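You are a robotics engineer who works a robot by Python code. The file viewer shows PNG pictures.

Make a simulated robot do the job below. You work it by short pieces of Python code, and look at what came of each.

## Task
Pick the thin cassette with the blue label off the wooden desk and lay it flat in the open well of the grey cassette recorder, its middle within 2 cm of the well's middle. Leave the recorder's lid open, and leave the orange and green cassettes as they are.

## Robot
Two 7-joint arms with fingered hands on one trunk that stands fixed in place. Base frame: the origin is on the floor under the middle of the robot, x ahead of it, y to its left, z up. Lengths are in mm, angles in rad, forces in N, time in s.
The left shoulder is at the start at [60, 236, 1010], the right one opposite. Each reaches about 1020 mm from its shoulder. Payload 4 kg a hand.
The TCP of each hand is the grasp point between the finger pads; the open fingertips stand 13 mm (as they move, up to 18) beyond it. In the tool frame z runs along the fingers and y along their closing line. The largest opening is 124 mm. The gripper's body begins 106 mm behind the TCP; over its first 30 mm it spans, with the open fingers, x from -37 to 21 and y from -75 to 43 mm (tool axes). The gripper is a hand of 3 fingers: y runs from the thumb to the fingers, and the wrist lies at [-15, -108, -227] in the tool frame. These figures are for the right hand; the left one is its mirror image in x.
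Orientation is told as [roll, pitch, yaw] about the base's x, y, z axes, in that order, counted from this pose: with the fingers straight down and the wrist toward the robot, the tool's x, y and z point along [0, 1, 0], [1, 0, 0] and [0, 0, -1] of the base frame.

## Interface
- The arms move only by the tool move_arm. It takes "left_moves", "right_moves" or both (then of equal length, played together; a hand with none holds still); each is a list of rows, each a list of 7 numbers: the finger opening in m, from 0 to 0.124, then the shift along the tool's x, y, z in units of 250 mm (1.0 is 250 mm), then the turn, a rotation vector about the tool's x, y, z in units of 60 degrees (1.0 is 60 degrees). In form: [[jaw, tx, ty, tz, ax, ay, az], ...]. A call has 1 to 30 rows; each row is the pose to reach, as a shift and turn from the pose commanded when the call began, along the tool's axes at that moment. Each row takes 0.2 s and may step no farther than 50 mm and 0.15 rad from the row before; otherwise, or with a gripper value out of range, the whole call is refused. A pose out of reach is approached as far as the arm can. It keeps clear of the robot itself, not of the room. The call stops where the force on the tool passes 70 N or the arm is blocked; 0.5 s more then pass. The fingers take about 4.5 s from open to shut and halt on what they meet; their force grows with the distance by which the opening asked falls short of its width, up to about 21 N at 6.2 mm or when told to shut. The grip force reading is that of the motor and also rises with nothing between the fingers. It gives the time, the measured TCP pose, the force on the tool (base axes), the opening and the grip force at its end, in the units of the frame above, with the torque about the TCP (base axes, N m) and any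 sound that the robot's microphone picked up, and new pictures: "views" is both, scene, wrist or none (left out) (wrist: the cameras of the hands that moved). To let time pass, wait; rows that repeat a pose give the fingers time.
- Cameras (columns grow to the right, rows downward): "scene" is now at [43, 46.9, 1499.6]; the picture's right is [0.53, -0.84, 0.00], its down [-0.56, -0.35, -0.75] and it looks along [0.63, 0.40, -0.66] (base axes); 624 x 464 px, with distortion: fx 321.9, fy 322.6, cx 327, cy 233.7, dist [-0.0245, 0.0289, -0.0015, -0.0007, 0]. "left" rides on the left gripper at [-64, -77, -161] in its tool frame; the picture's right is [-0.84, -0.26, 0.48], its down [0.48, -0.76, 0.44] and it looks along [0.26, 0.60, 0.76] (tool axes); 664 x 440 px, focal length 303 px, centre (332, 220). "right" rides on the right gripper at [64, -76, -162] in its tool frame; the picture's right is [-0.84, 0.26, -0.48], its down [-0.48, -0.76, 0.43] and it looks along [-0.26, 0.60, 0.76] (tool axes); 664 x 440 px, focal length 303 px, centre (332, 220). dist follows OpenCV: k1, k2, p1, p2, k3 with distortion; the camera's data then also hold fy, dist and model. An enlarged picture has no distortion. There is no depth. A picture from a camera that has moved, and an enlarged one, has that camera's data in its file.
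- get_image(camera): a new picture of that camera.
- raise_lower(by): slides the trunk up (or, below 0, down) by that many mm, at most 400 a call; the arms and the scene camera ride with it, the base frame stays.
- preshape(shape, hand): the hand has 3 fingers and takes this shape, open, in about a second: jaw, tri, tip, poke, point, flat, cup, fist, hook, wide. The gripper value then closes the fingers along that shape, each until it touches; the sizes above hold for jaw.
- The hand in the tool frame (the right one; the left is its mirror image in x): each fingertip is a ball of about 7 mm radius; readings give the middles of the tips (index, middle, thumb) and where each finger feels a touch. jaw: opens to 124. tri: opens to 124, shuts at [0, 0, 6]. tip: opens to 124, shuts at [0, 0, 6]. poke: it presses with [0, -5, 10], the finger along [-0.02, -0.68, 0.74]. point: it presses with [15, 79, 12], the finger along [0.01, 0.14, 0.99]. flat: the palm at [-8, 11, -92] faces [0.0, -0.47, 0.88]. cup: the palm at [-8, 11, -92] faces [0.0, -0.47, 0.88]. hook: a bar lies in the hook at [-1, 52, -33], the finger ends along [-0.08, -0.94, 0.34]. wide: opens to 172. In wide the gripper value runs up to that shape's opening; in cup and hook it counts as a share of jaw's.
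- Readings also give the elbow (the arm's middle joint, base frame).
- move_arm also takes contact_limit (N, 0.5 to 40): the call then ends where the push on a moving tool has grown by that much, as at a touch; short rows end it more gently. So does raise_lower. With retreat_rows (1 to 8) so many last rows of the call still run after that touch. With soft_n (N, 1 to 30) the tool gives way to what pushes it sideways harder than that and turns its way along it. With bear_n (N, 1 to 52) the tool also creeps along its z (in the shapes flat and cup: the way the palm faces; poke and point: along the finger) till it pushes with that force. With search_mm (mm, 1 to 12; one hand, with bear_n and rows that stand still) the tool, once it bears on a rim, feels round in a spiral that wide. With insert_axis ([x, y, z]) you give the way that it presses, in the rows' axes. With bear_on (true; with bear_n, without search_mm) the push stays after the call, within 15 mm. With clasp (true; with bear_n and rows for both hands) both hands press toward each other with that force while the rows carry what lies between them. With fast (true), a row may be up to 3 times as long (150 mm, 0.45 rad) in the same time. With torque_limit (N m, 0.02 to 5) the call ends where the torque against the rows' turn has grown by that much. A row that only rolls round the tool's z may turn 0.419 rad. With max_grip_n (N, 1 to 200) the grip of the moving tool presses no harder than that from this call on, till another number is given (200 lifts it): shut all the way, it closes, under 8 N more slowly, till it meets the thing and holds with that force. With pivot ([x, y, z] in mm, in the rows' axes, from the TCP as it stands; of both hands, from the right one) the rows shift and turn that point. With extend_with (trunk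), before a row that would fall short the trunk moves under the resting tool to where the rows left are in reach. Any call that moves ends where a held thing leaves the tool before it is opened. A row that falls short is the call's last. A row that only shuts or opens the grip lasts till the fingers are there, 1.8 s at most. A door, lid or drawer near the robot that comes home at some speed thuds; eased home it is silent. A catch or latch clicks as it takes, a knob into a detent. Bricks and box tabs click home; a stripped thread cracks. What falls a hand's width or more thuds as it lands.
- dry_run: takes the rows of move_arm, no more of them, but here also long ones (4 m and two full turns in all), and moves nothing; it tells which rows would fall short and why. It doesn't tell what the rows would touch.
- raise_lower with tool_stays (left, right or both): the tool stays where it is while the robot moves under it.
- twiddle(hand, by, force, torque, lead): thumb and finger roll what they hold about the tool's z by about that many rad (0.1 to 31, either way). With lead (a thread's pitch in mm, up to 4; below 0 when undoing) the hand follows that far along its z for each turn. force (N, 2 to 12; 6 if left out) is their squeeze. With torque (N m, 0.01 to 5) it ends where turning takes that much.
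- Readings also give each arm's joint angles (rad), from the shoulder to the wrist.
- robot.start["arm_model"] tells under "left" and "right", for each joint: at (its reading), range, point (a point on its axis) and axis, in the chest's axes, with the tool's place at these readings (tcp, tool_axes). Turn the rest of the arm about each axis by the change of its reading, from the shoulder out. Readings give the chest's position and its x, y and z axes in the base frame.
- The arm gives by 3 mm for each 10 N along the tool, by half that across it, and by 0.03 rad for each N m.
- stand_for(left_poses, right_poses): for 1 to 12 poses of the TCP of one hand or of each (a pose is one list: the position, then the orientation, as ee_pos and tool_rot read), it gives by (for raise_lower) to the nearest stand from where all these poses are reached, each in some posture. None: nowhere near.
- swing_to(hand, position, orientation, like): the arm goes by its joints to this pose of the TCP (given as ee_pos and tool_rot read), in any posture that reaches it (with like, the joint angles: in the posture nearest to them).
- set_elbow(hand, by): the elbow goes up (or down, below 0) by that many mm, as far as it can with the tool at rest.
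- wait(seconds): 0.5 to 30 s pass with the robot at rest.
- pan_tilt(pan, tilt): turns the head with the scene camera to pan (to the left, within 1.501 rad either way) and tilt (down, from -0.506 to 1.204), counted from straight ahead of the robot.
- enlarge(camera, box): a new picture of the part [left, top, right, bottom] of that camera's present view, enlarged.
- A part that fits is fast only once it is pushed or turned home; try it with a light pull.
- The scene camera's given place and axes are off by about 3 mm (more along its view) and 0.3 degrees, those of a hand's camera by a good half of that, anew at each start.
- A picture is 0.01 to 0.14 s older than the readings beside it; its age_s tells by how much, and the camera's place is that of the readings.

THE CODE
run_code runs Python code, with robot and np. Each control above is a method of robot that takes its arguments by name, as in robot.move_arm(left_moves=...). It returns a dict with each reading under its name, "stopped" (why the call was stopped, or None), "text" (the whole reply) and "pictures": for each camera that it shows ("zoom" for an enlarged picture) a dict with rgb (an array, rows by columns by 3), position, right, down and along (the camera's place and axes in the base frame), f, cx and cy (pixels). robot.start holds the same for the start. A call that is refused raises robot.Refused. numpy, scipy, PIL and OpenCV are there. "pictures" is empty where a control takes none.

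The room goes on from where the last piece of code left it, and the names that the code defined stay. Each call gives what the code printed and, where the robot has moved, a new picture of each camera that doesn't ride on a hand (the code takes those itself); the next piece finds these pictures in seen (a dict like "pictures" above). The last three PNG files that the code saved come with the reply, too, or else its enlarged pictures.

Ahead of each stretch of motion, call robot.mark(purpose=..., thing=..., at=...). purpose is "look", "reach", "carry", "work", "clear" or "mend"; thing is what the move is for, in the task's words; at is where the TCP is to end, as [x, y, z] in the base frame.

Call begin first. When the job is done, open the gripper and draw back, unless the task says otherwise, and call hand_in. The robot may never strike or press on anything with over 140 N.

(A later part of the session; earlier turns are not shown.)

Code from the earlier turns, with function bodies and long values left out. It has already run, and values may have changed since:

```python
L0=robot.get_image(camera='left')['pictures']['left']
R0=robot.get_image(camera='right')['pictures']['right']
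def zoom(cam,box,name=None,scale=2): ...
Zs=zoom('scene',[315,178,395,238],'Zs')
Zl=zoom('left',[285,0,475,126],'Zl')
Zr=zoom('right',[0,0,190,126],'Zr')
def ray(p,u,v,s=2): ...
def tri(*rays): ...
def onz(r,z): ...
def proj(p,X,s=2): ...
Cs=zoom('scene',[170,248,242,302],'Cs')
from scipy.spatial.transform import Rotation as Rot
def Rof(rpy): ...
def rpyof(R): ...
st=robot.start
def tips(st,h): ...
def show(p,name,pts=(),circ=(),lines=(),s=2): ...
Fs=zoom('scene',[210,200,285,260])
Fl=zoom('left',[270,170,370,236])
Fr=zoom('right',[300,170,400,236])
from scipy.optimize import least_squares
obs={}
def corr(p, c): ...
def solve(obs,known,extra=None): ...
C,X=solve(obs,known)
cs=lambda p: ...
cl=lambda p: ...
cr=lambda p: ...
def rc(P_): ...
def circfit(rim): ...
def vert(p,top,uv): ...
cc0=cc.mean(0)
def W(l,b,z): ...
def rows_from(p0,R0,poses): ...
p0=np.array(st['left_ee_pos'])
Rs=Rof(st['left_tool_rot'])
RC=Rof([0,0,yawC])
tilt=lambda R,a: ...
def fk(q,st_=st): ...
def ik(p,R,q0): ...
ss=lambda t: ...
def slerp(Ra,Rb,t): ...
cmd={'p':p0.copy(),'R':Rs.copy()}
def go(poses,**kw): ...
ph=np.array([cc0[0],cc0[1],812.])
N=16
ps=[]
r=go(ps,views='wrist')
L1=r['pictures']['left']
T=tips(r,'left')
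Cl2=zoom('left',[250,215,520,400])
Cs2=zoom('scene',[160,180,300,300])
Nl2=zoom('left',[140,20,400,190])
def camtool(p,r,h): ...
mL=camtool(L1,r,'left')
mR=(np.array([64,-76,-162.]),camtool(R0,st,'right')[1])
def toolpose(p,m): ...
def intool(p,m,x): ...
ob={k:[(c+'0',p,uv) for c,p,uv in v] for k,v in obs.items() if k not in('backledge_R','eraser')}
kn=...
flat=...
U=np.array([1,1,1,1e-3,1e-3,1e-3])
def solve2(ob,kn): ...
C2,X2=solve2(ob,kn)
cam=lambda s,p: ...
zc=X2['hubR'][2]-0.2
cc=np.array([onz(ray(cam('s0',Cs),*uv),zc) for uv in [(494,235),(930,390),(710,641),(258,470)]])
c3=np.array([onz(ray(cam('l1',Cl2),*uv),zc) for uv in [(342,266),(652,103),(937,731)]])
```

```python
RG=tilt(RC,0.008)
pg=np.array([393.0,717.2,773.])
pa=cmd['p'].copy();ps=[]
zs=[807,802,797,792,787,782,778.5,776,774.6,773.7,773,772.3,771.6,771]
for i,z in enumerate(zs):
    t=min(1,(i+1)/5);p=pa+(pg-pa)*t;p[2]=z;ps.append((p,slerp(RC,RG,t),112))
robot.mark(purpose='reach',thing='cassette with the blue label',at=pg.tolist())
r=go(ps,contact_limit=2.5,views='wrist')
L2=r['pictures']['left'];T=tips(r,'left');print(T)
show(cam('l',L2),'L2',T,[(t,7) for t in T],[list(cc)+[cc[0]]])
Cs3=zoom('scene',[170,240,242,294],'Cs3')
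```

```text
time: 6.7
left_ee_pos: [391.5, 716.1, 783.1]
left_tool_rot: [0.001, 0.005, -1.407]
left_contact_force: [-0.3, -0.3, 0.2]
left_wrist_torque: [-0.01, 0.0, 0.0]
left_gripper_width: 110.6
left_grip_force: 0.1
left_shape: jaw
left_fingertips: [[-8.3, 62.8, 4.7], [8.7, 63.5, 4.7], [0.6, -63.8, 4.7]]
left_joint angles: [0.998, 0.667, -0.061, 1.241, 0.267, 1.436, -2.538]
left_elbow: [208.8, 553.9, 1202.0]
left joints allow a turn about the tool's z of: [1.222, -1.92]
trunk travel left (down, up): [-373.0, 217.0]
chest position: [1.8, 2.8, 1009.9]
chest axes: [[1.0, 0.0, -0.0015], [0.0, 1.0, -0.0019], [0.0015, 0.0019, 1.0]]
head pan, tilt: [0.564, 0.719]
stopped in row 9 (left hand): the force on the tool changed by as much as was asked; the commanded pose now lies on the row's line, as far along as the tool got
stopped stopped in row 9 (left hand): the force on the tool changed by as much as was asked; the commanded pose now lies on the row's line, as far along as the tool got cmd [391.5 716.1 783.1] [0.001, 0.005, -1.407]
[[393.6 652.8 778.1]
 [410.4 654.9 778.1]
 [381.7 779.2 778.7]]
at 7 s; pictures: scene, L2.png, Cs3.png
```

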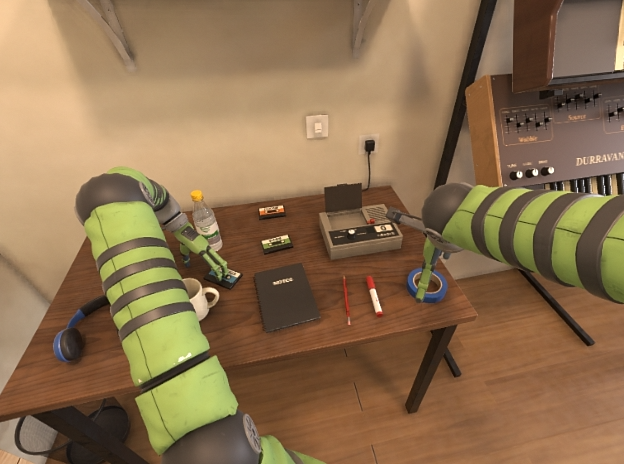

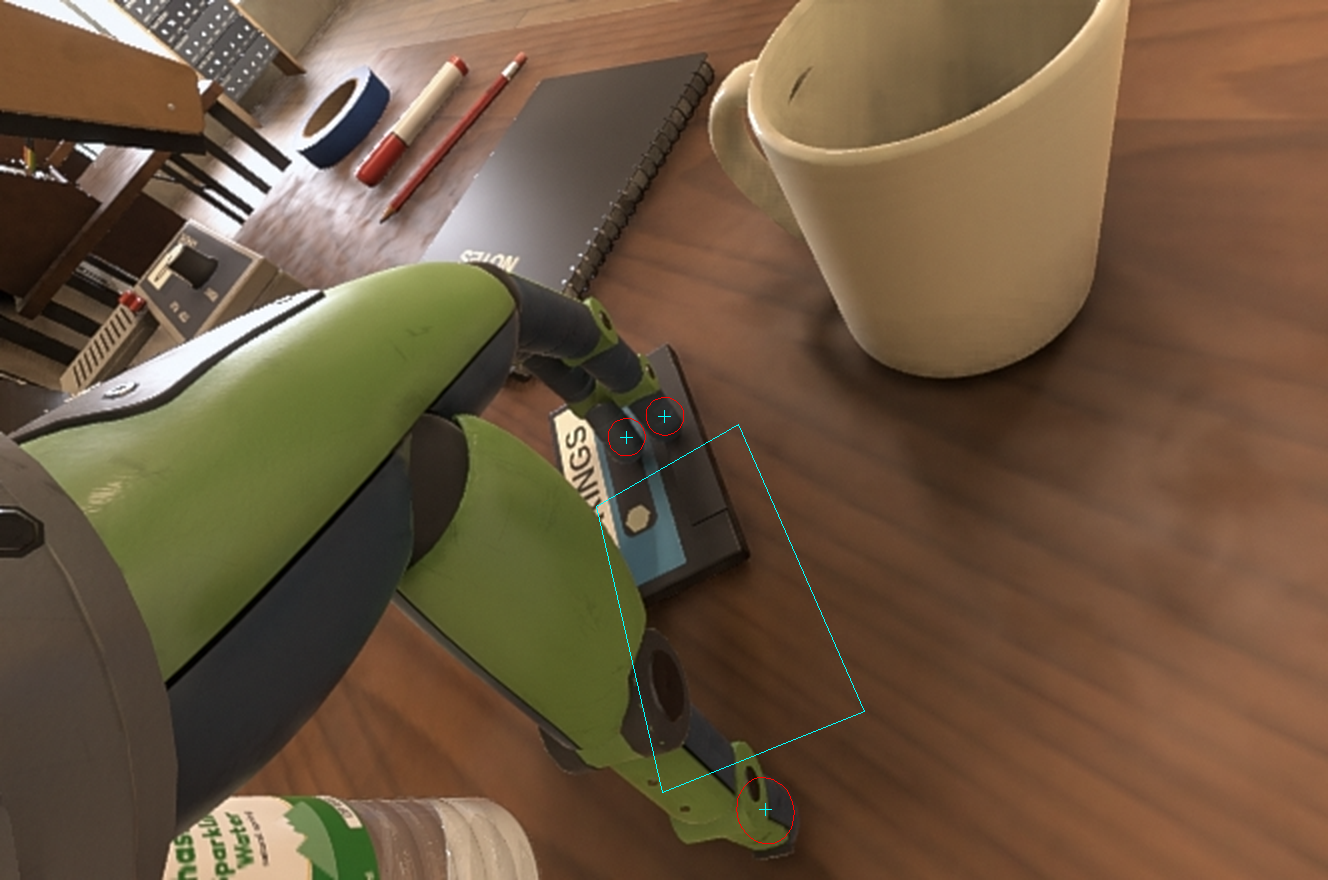

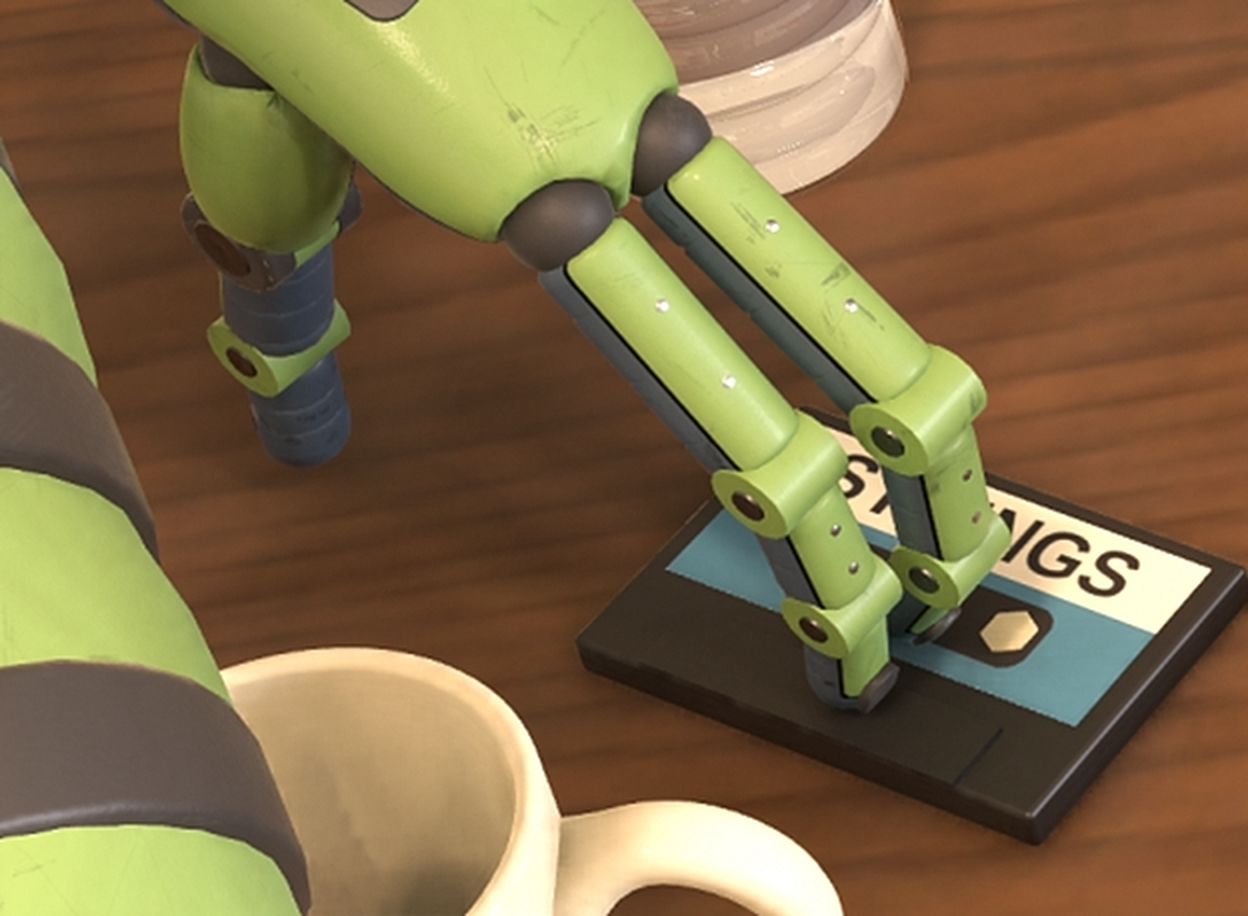

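```python
Cs4=zoom('scene',[190,250,262,304]);Cl4=zoom('left',[220,160,440,306]);Ws=zoom('scene',[160,170,460,350])
ca=np.array([onz(ray(cam('s1',Cs3),*uv),zc) for uv in [(1245,570),(1036,819),(576,641)]]);print(ca,(ca[0]+ca[2])/2,np.linalg.norm(np.diff(ca,axis=0),axis=1))
lb=np.array([onz(ray(cam('s1',Cs3),*uv),zc+.2) for uv in [(1211,570),(1076,727),(665,568)]]);print(lb)
for d in (ca[2]-ca[1],lb[2]-lb[1]): print(np.degrees(np.arctan2(d[1],d[0])))
cn=np.vstack([ca[0]+ca[2]-ca[1],ca])
show(cam('s1',Cs4),'Cs4',lb,[],[list(cn)+[cn[0]]]);show(cam('l',Cl4),'Cl4',lb,[],[list(cn)+[cn[0]]]);show(cam('s1',Ws),'Ws',list(X2.values()))
print(camtool(L2,r,'left')[0],toolpose(Cl4,mL)[0])
```

```text
[[454.  617.  769.1]
 [392.8 607.2 769.1]
 [378.  705.4 769.1]] [416.  661.2 769.1] [61.9 99.3]
[[450.6 622.  769.3]
 [411.2 616.1 769.3]
 [398.4 705.2 769.3]]
98.5666568590518
98.20218033504977
[ -63.4  -77.5 -159.9] [392.9 717.5 781.8]
at 7 s; pictures: Cs4.png, Cl4.png, Ws.png
```

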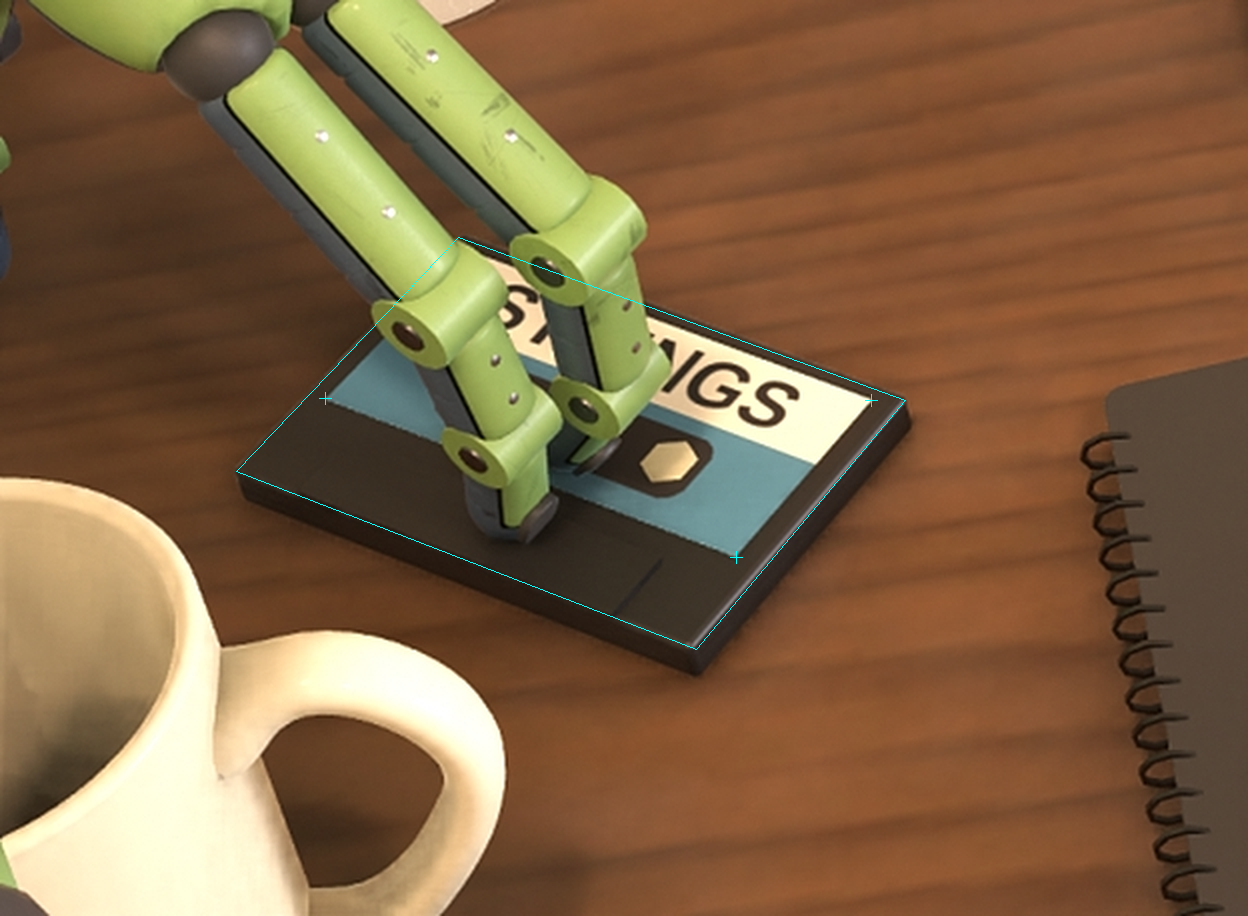

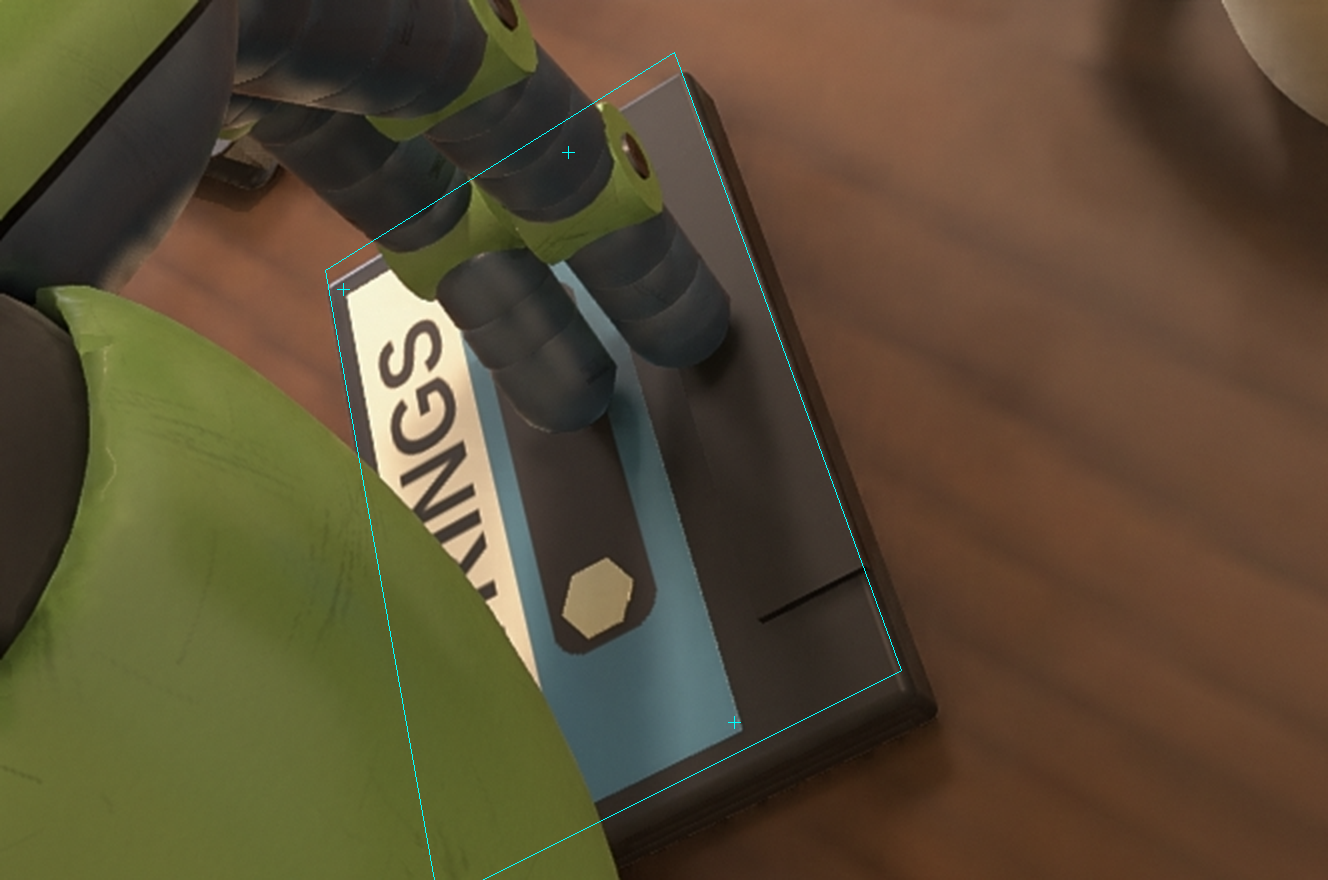

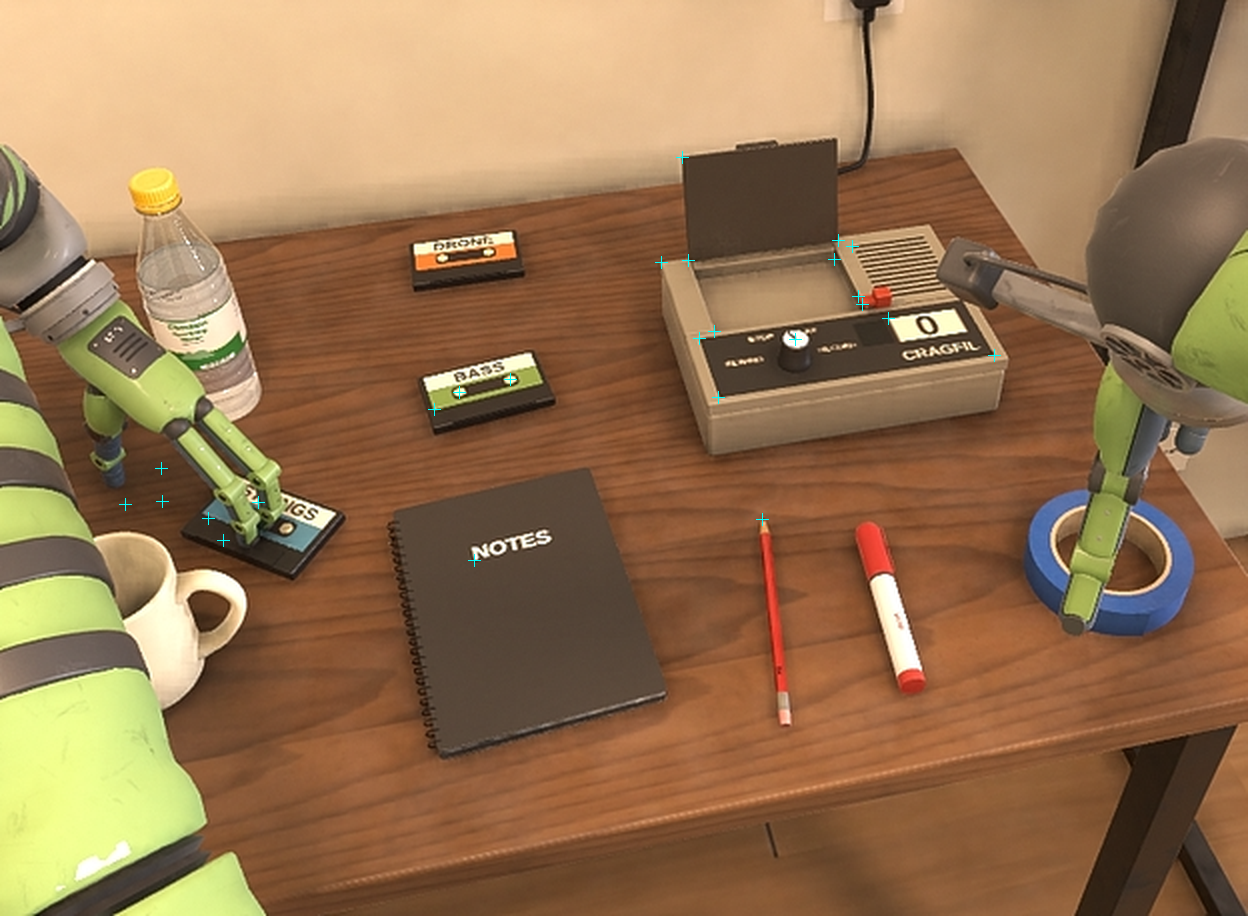

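```python
cmd['p']=np.array([393.0,717.2,782.4]);cmd['R']=RG.copy()
RG2=tilt(Rof([0,0,np.radians(98.4-180)]),0.008)
pg=np.array([416.6,661.7,773.])
robot.mark(purpose='mend',thing='cassette with the blue label',at=pg.tolist())
pa=cmd['p'].copy();ps=[]
for t,z in zip([0,.12,.4,.72,.93,1],[789,795,798,797,793,789]):
    p=pa+(pg-pa)*t;p[2]=z;ps.append((p,slerp(RG,RG2,t),112))
r=go(ps,views='wrist')
L3=r['pictures']['left'];T=tips(r,'left');print(T,toolpose(L3,mL)[0])
Tg=T.copy();Tg[:,2]=zc
show(cam('l',L3),'L3',Tg,[(t,7) for t in T],[list(cn)+[cn[0]]])
Cs5=zoom('scene',[190,250,262,304]);show(cam('s1',Cs5),'Cs5',Tg,[(t,7) for t in T],[list(cn)+[cn[0]]])
```

```text
time: 8.3
left_ee_pos: [415.1, 661.5, 789.1]
left_tool_rot: [0.001, 0.01, -1.422]
left_contact_force: [0.6, -0.5, -0.9]
left_wrist_torque: [0.03, -0.02, -0.03]
left_gripper_width: 110.7
left_grip_force: 0.1
left_shape: jaw
left_fingertips: [[-8.3, 62.8, 4.7], [8.7, 63.5, 4.7], [0.6, -63.8, 4.7]]
left_joint angles: [0.927, 0.59, -0.038, 1.407, 0.262, 1.335, -2.487]
left_elbow: [209.5, 531.2, 1228.6]
left joints allow a turn about the tool's z of: [1.571, -1.745]
trunk travel left (down, up): [-373.0, 217.0]
chest position: [1.9, 2.7, 1010.0]
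chest axes: [[1.0, 0.0001, -0.0015], [-0.0001, 1.0, -0.0018], [0.0015, 0.0018, 1.0]]
head pan, tilt: [0.564, 0.719]
stopped None cmd [416.6 661.7 789. ] [0.0, 0.008, -1.424]
[[416.2 598.2 783.8]
 [433.1 600.  783.8]
 [406.2 724.7 785. ]] [415.9 662.4 788.9]
at 8 s; pictures: scene, L3.png, Cs5.png
```

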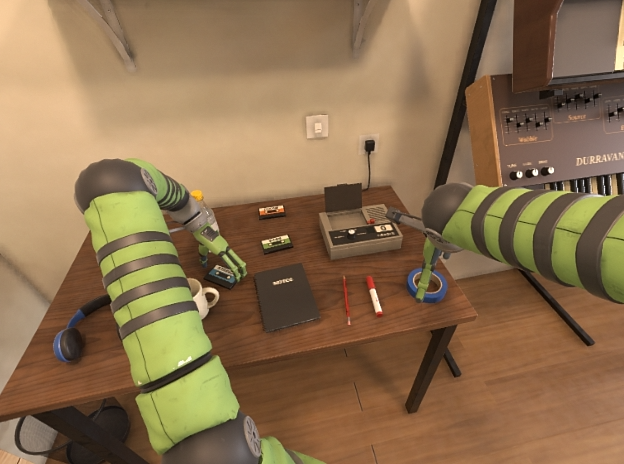

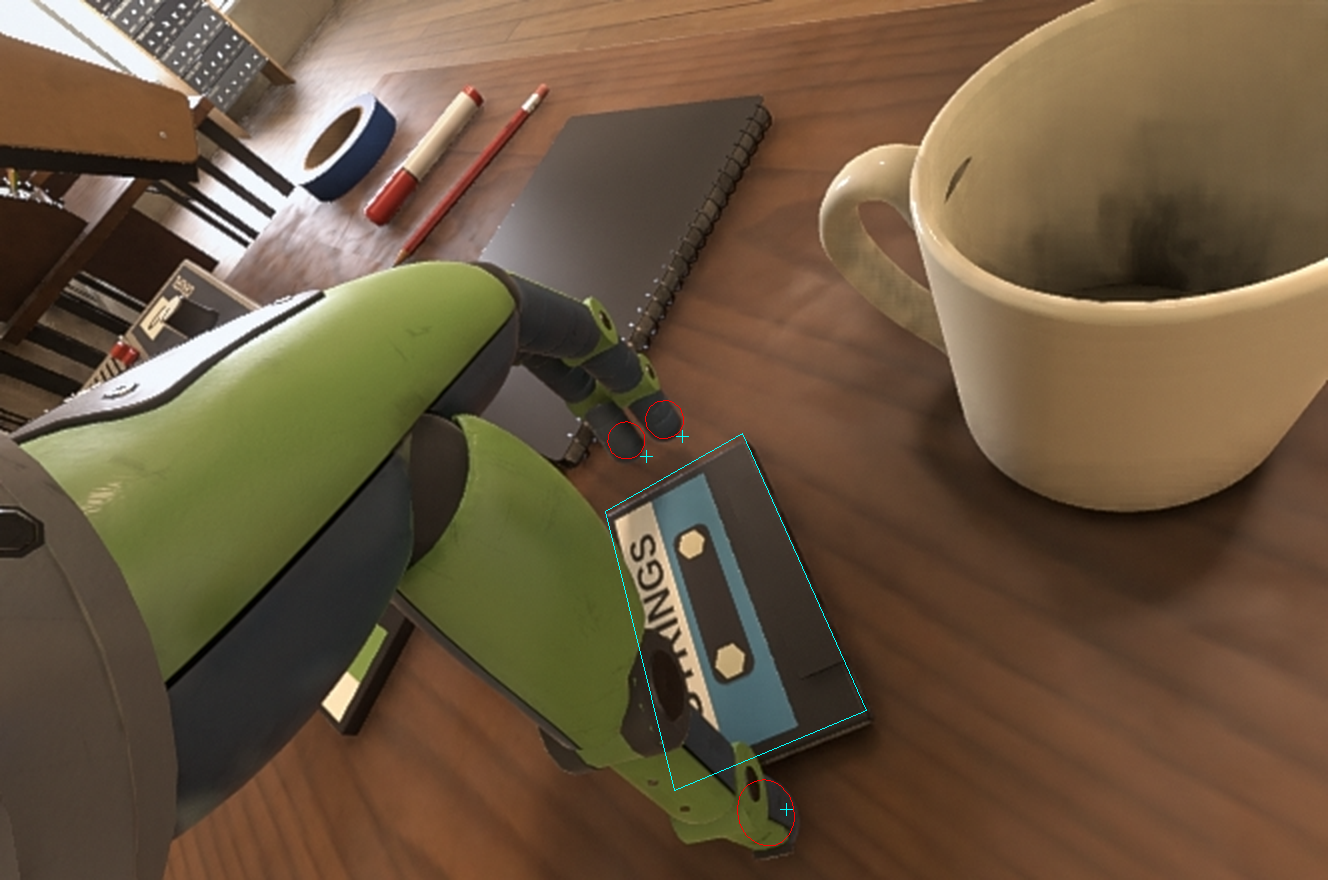

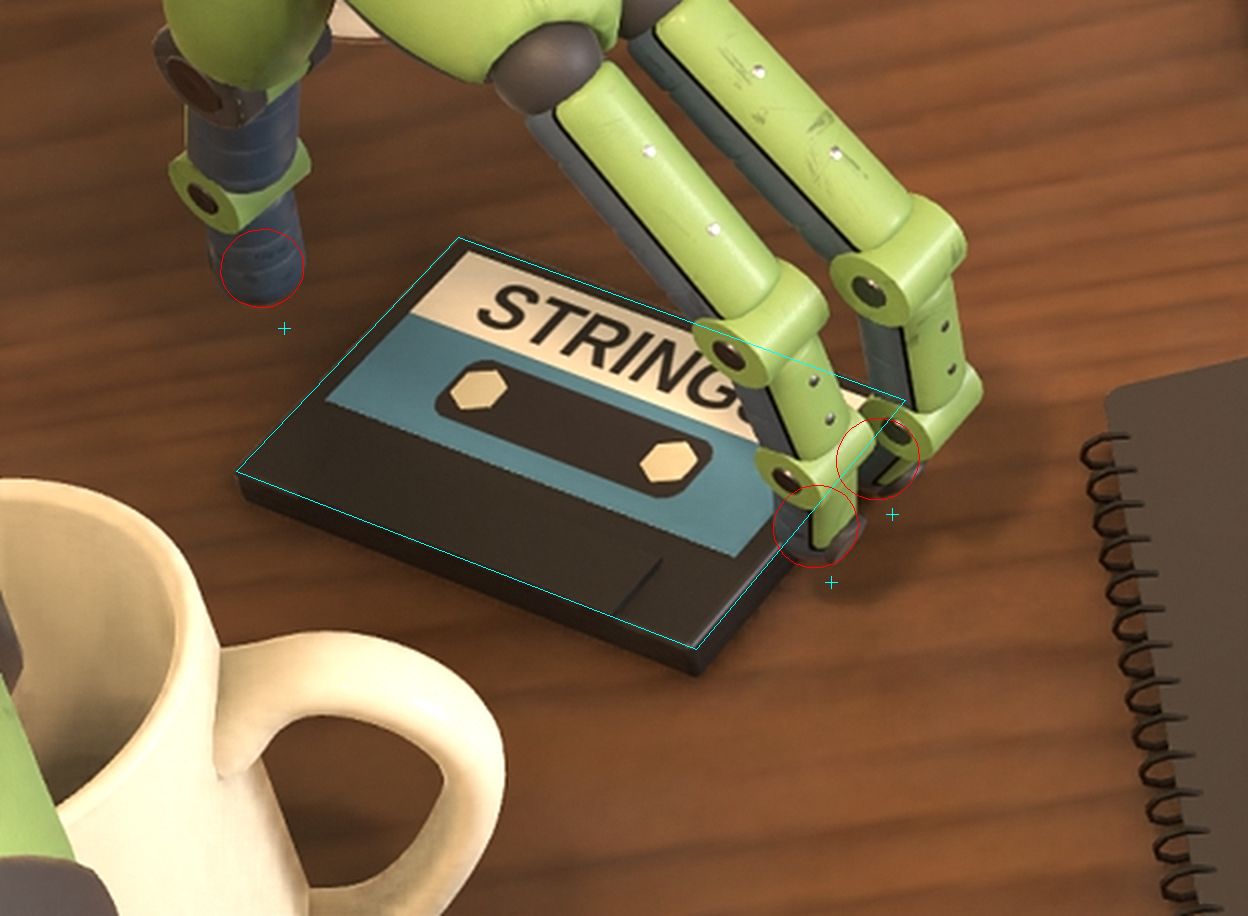

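```python
robot.mark(purpose='reach',thing='cassette with the blue label',at=pg.tolist())
ps=[(np.array([pg[0],pg[1],z]),RG2,112) for z in [784.5,780.5,777.5,775.5,774.3,773.5,772.8,772.1,771.4,770.7]]
r=go(ps,contact_limit=2.5,views='wrist')
L4=r['pictures']['left'];T=tips(r,'left');print(T,toolpose(L4,mL)[0])
show(cam('l',L4),'L4',[],[(t,7) for t in T],[list(cn)+[cn[0]]])
Cs5=zoom('scene',[190,250,262,304]);show(cam('s1',Cs5),'Cs5',[],[(t,7) for t in T],[list(cn)+[cn[0]]])
```

```text
time: 10.8
left_ee_pos: [415.9, 661.6, 773.1]
left_tool_rot: [0.0, 0.005, -1.425]
left_contact_force: [0.4, 0.1, 1.3]
left_wrist_torque: [-0.08, -0.02, 0.04]
left_gripper_width: 110.7
left_grip_force: 0.0
left_shape: jaw
left_fingertips: [[-8.3, 62.8, 4.7], [8.7, 63.5, 4.7], [0.6, -63.8, 4.7]]
left_touch: [-, [11.2, 64.0, 13.1], -]
left_joint angles: [0.935, 0.618, -0.035, 1.403, 0.264, 1.314, -2.499]
left_elbow: [217.2, 537.6, 1218.7]
left joints allow a turn about the tool's z of: [1.571, -1.745]
trunk travel left (down, up): [-373.0, 217.0]
chest position: [1.8, 2.6, 1009.9]
chest axes: [[1.0, 0.0, -0.0015], [0.0, 1.0, -0.0017], [0.0015, 0.0017, 1.0]]
head pan, tilt: [0.564, 0.719]
stopped in row 10 (left hand): the force on the tool changed by as much as was asked; the commanded pose now lies on the row's line, as far along as the tool got
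stopped stopped in row 10 (left hand): the force on the tool changed by as much as was asked; the commanded pose now lies on the row's line, as far along as the tool got cmd [415.9 661.6 773.1] [0.0, 0.005, -1.425]
[[416.8 598.3 768.1]
 [433.7 600.1 768.1]
 [407.2 724.8 768.7]] [416.9 661.4 773.3]
at 11 s; pictures: scene, L4.png, Cs5.png
```

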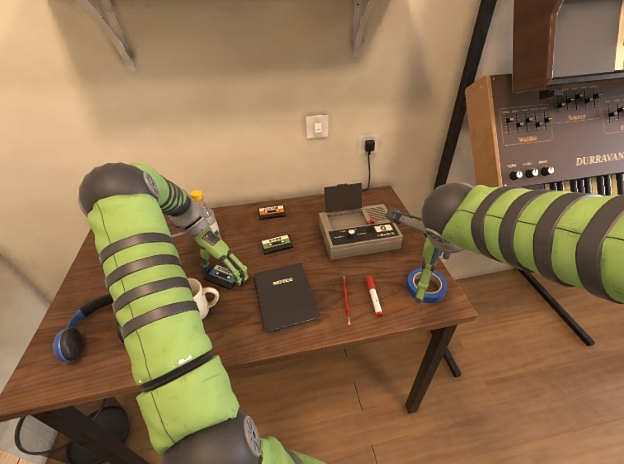

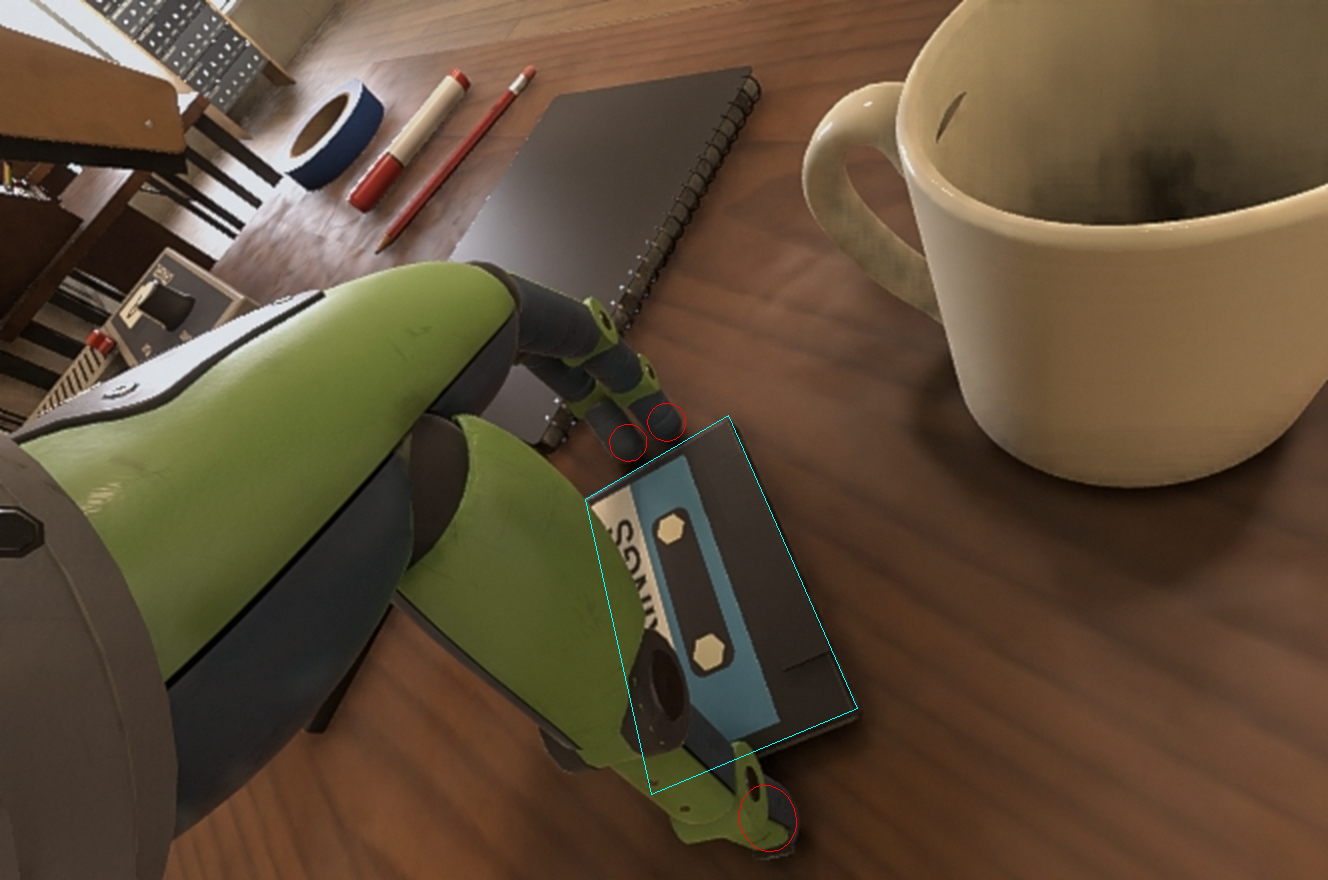

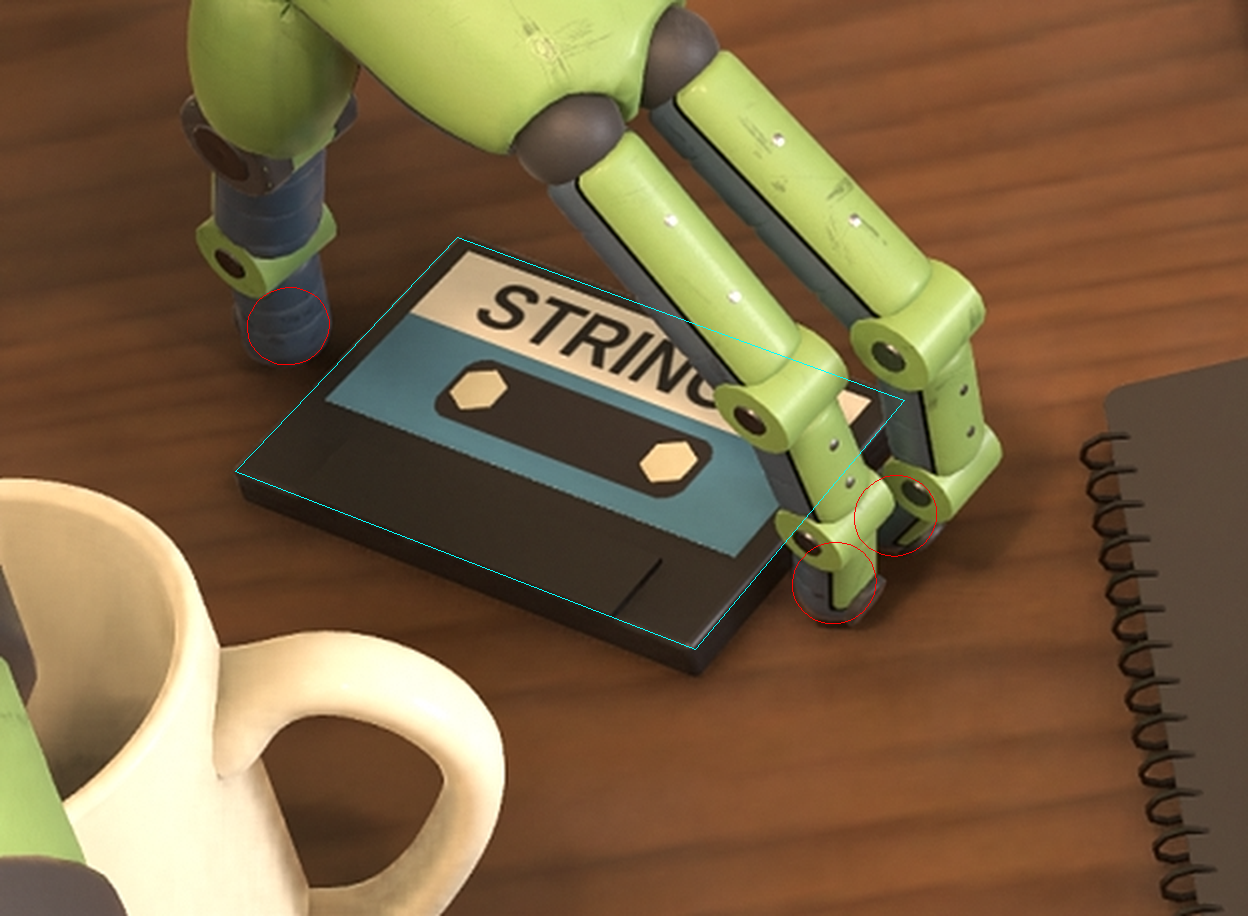

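```python
cmd['p']=np.array([pg[0],pg[1],773.0]);cmd['R']=RG2.copy()
r=go([(np.array([pg[0],pg[1],773.0]),RG2,88)],max_grip_n=10,views='wrist')
L5=r['pictures']['left'];T=tips(r,'left');print(T,toolpose(L5,mL)[0])
show(cam('l',L5),'L5',[],[(t,7) for t in T],[list(cn)+[cn[0]]])
Cs5=zoom('scene',[190,250,262,304]);show(cam('s1',Cs5),'Cs5',[],[(t,7) for t in T],[list(cn)+[cn[0]]])
G0=zoom('left',[240,195,520,440],'G0')
```

```text
time: 12.2
left_ee_pos: [416.0, 661.5, 773.2]
left_tool_rot: [0.0, 0.005, -1.423]
left_contact_force: [-0.5, -0.7, 1.4]
left_mean force: [-0.02, -0.31, 1.14]
left_wrist_torque: [-0.12, -0.01, 0.0]
left_gripper_width: 93.6
left_grip_force: 9.9
left_shape: jaw
left_fingertips: [[-7.4, 51.8, 5.4], [9.3, 52.7, 5.1], [-0.6, -57.6, 4.5]]
left_touch: [[-8.1, 48.9, 4.9], [10.1, 49.9, 7.5], [-0.5, -52.3, 3.3]]
left_joint angles: [0.934, 0.618, -0.035, 1.403, 0.264, 1.314, -2.499]
left_elbow: [214.5, 538.6, 1223.5]
left joints allow a turn about the tool's z of: [1.571, -1.745]
trunk travel left (down, up): [-373.0, 217.0]
chest position: [1.8, 2.6, 1010.0]
chest axes: [[1.0, 0.0, -0.0015], [0.0, 1.0, -0.0017], [0.0015, 0.0017, 1.0]]
head pan, tilt: [0.564, 0.719]
stopped None cmd [416.6 661.7 773. ] [0.0, 0.008, -1.424]
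[[416.3 609.2 767.5]
 [433.  610.8 767.8]
 [406.9 718.4 769. ]] [417.1 661.2 773.4]
at 12 s; pictures: scene, L5.png, Cs5.png, G0.png
```

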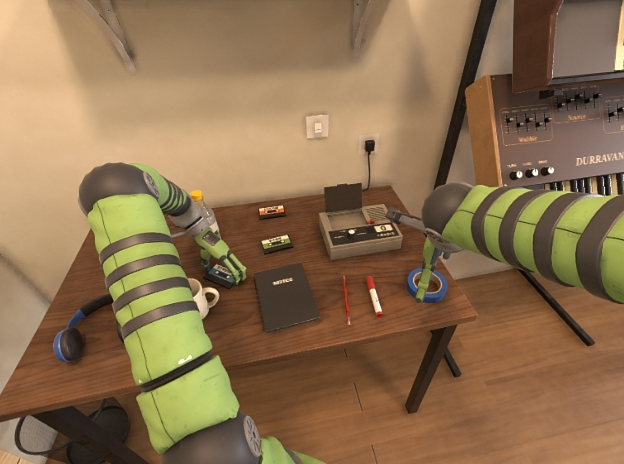

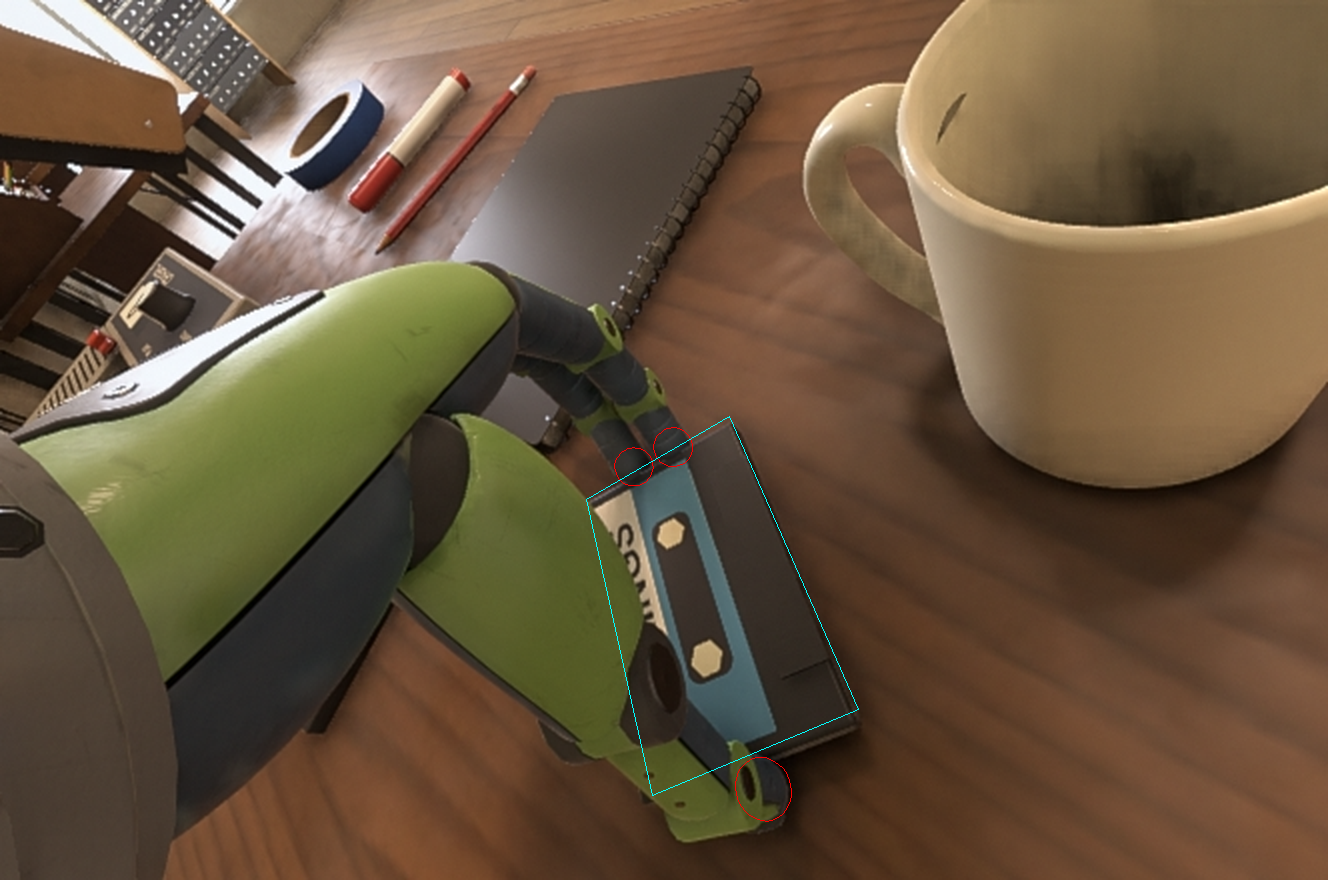

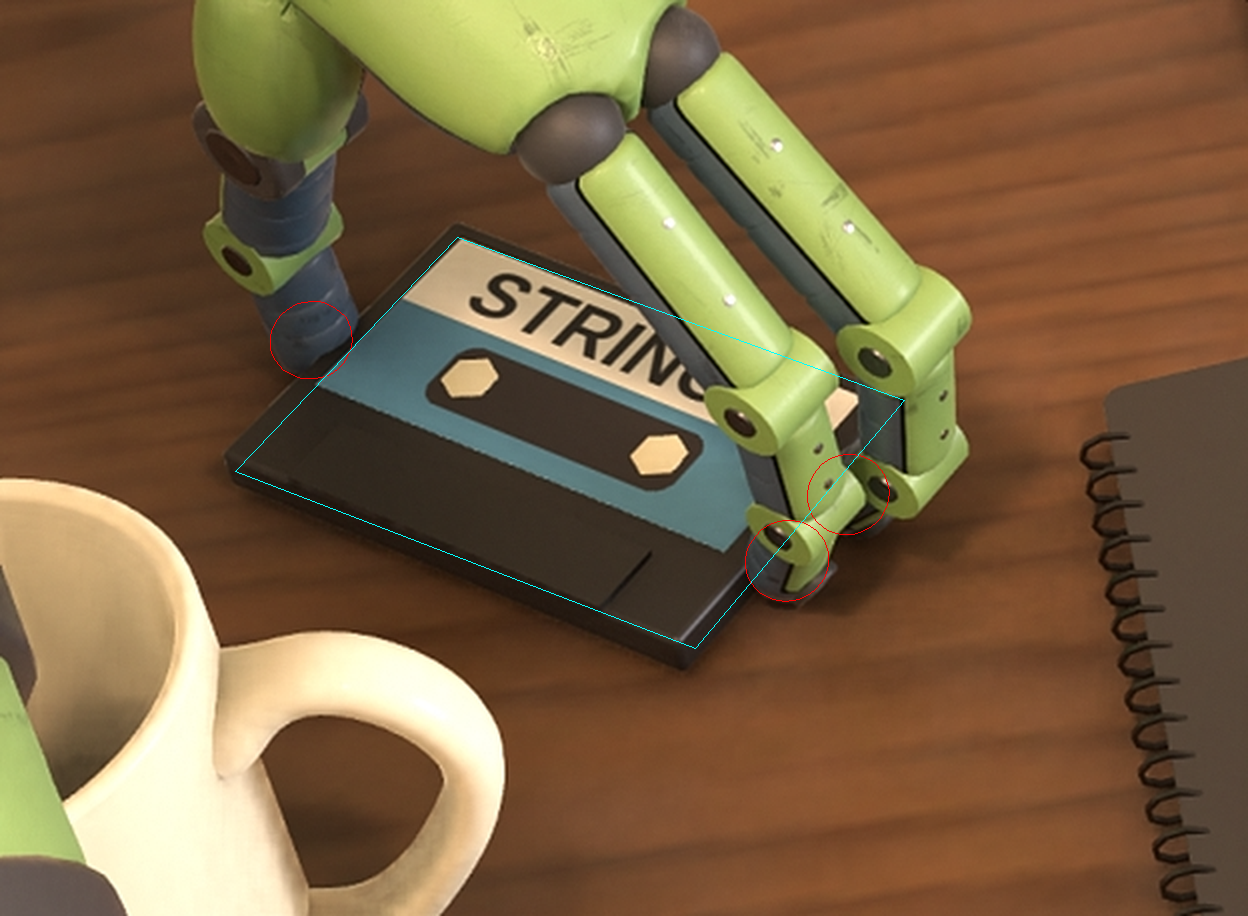

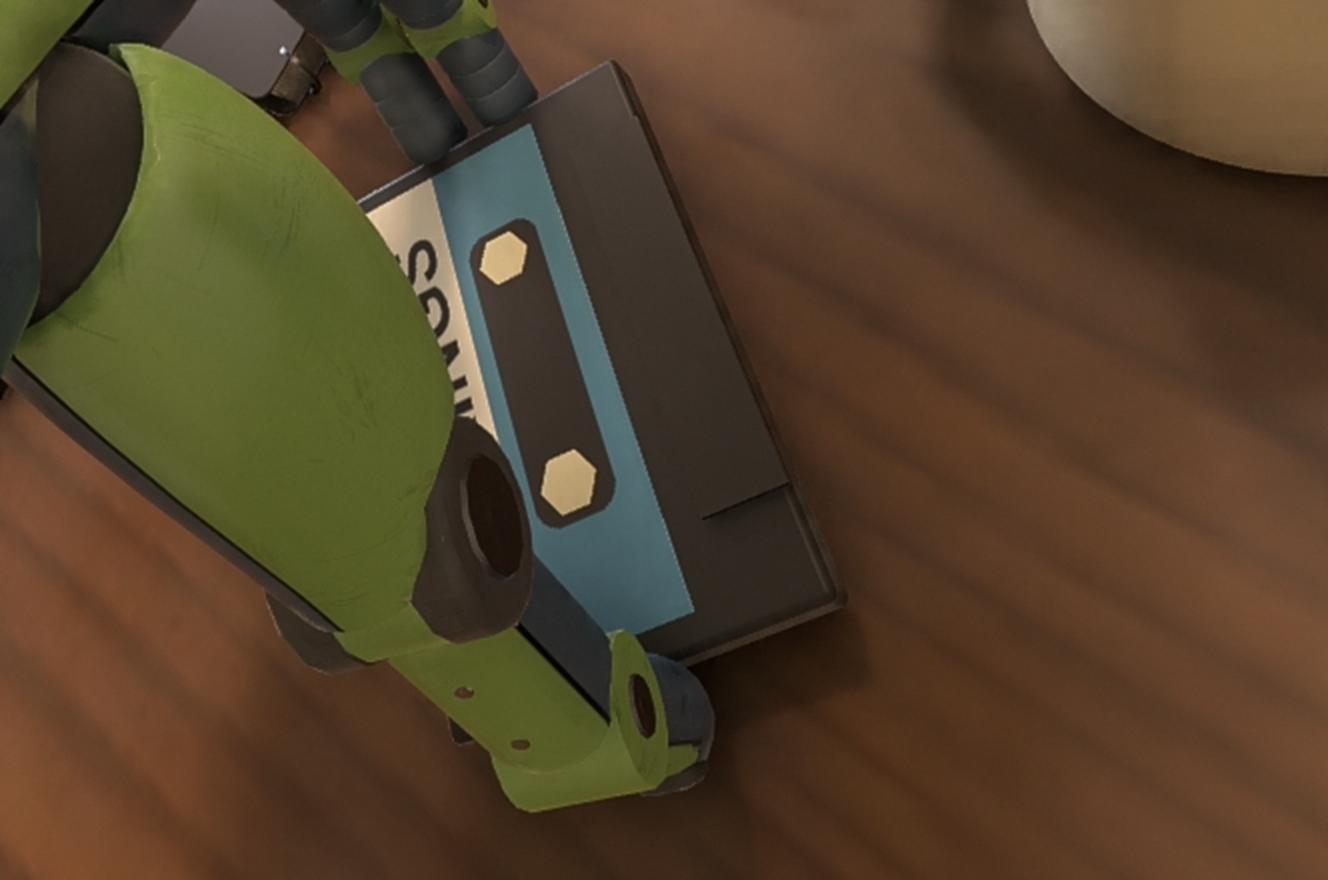

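```python
d=X2['panelBL']-X2['panelBR'];eL=d/np.linalg.norm(d);eL[2]=0;eB=np.array([eL[1],-eL[0],0])
ztop=819.0
O=np.mean([onz(ray(cam('s0',Zs),269,790),ztop),onz(ray(cam('l0',Zl),737,718),ztop),onz(ray(cam('r0',Zr),281,359),ztop)],0)
yawW=np.arctan2(-eL[1],-eL[0]);RW=Rof([0,0,yawW])
print(O,{k:rc(X2[k]) for k in ('floor_BR','latch_tip_back','lid_BR','lid_TL')})
pe=W(-68,42,858);Re=tilt(RW,-0.06)
pa=cmd['p'].copy()
ctrl=np.array([pa,pa+[0,0,70],pa+[0,-30,150],[560,530,900],pe+60*eL-25*eB+[0,0,50],pe+[0,0,40],pe])
from math import comb
bez=lambda c,t:sum(comb(len(c)-1,i)*t**i*(1-t)**(len(c)-1-i)*c[i] for i in range(len(c)))
tt=np.linspace(0,1,400);B=np.array([bez(ctrl,t) for t in tt]);sl=np.r_[0,np.cumsum(np.linalg.norm(np.diff(B,axis=0),axis=1))]
N=26;ps=[]
for i in range(1,N+1):
    s=ss(i/N);p=bez(ctrl,np.interp(s*sl[-1],sl,tt));u=np.clip((s-0.1)/0.8,0,1)
    ps.append((p,slerp(RG2,Re,ss(u)),88))
print([rc(p[0]) for p in ps])
dr=robot.dry_run(left_moves=rows_from(cmd['p'],cmd['R'],ps))['text'];print(dr)
if 'every row is in reach' in dr:
    robot.mark(purpose='carry',thing='cassette with the blue label',at=W(-70,43,826).tolist())
    r=go(ps,views='wrist')
    G1=zoom('left',[200,150,640,440],'G1');H1=zoom('scene',[310,178,400,246],'H1');J1=zoom('right',[0,0,190,126],'J1')
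```

```text
[724.7 466.3 819. ] {'floor_BR': array([-125.2,   82.8,  807.6]), 'latch_tip_back': array([-120.9,    6.4,  827.7]), 'lid_BR': array([-128.7,   86.9,  823.9]), 'lid_TL': array([  1.3, 110.9, 911.4])}
[array([356.1, -79.4, 775.3]), array([355.9, -79.5, 781.9]), array([355.2, -79.9, 792.4]), array([352.9, -80.7, 806.4]), array([347.6, -81.7, 822.9]), array([337.4, -82.3, 840.4]), array([321.3, -81.8, 856.5]), array([300.2, -79.6, 869.7]), array([275.7, -75.8, 879.8]), array([249.1, -70.4, 887.2]), array([221. , -63.7, 892.6]), array([192.3, -55.9, 896.4]), array([163.2, -47.4, 898.8]), array([134.3, -38.1, 900.2]), array([105.8, -28.4, 900.8]), array([ 78.3, -18.5, 900.6]), array([ 51.9,  -8.5, 899.7]), array([ 27. ,   1.3, 898.1]), array([  4. ,  10.8, 895.8]), array([-16.9,  19.6, 892.7]), array([-35.1,  27.5, 888.5]), array([-50.1,  34.1, 882.8]), array([-61.1,  39. , 875.3]), array([-66.6,  41.4, 866.7]), array([-67.9,  42. , 860.3]), array([-68.,  42., 858.])]
every row is in reach
left fingertips at the last pose, as now bent (base frame): [[832.0, 405.0, 857.0], [845.0, 416.0, 857.0], [761.0, 488.0, 852.0]]
time: 13.6
left_ee_pos: [418.8, 654.9, 815.6]
left_tool_rot: [0.001, 0.009, -1.424]
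left_contact_force: [0.4, -0.4, 0.1]
left_wrist_torque: [0.02, -0.04, -0.03]
left_gripper_width: 89.2
left_grip_force: 0.0
left_shape: jaw
left_fingertips: [[-8.3, 50.4, 4.3], [9.1, 50.6, 4.7], [-0.4, -52.5, 3.4]]
left_joint angles: [0.913, 0.546, -0.03, 1.419, 0.258, 1.36, -2.457]
left_elbow: [205.4, 524.2, 1244.5]
left joints allow a turn about the tool's z of: [1.571, -1.745]
trunk travel left (down, up): [-373.0, 217.0]
chest position: [1.8, 2.5, 1010.0]
chest axes: [[1.0, 0.0, -0.0015], [0.0, 1.0, -0.0016], [0.0015, 0.0016, 1.0]]
head pan, tilt: [0.564, 0.719]
stopped in row 5 (left hand): the held thing left the tool; the commanded pose is now the measured one
stopped stopped in row 5 (left hand): the held thing left the tool; the commanded pose is now the measured one cmd [418.8 654.9 815.6] [0.001, 0.009, -1.424]
at 14 s; pictures: scene, G1.png, H1.png, J1.png
```

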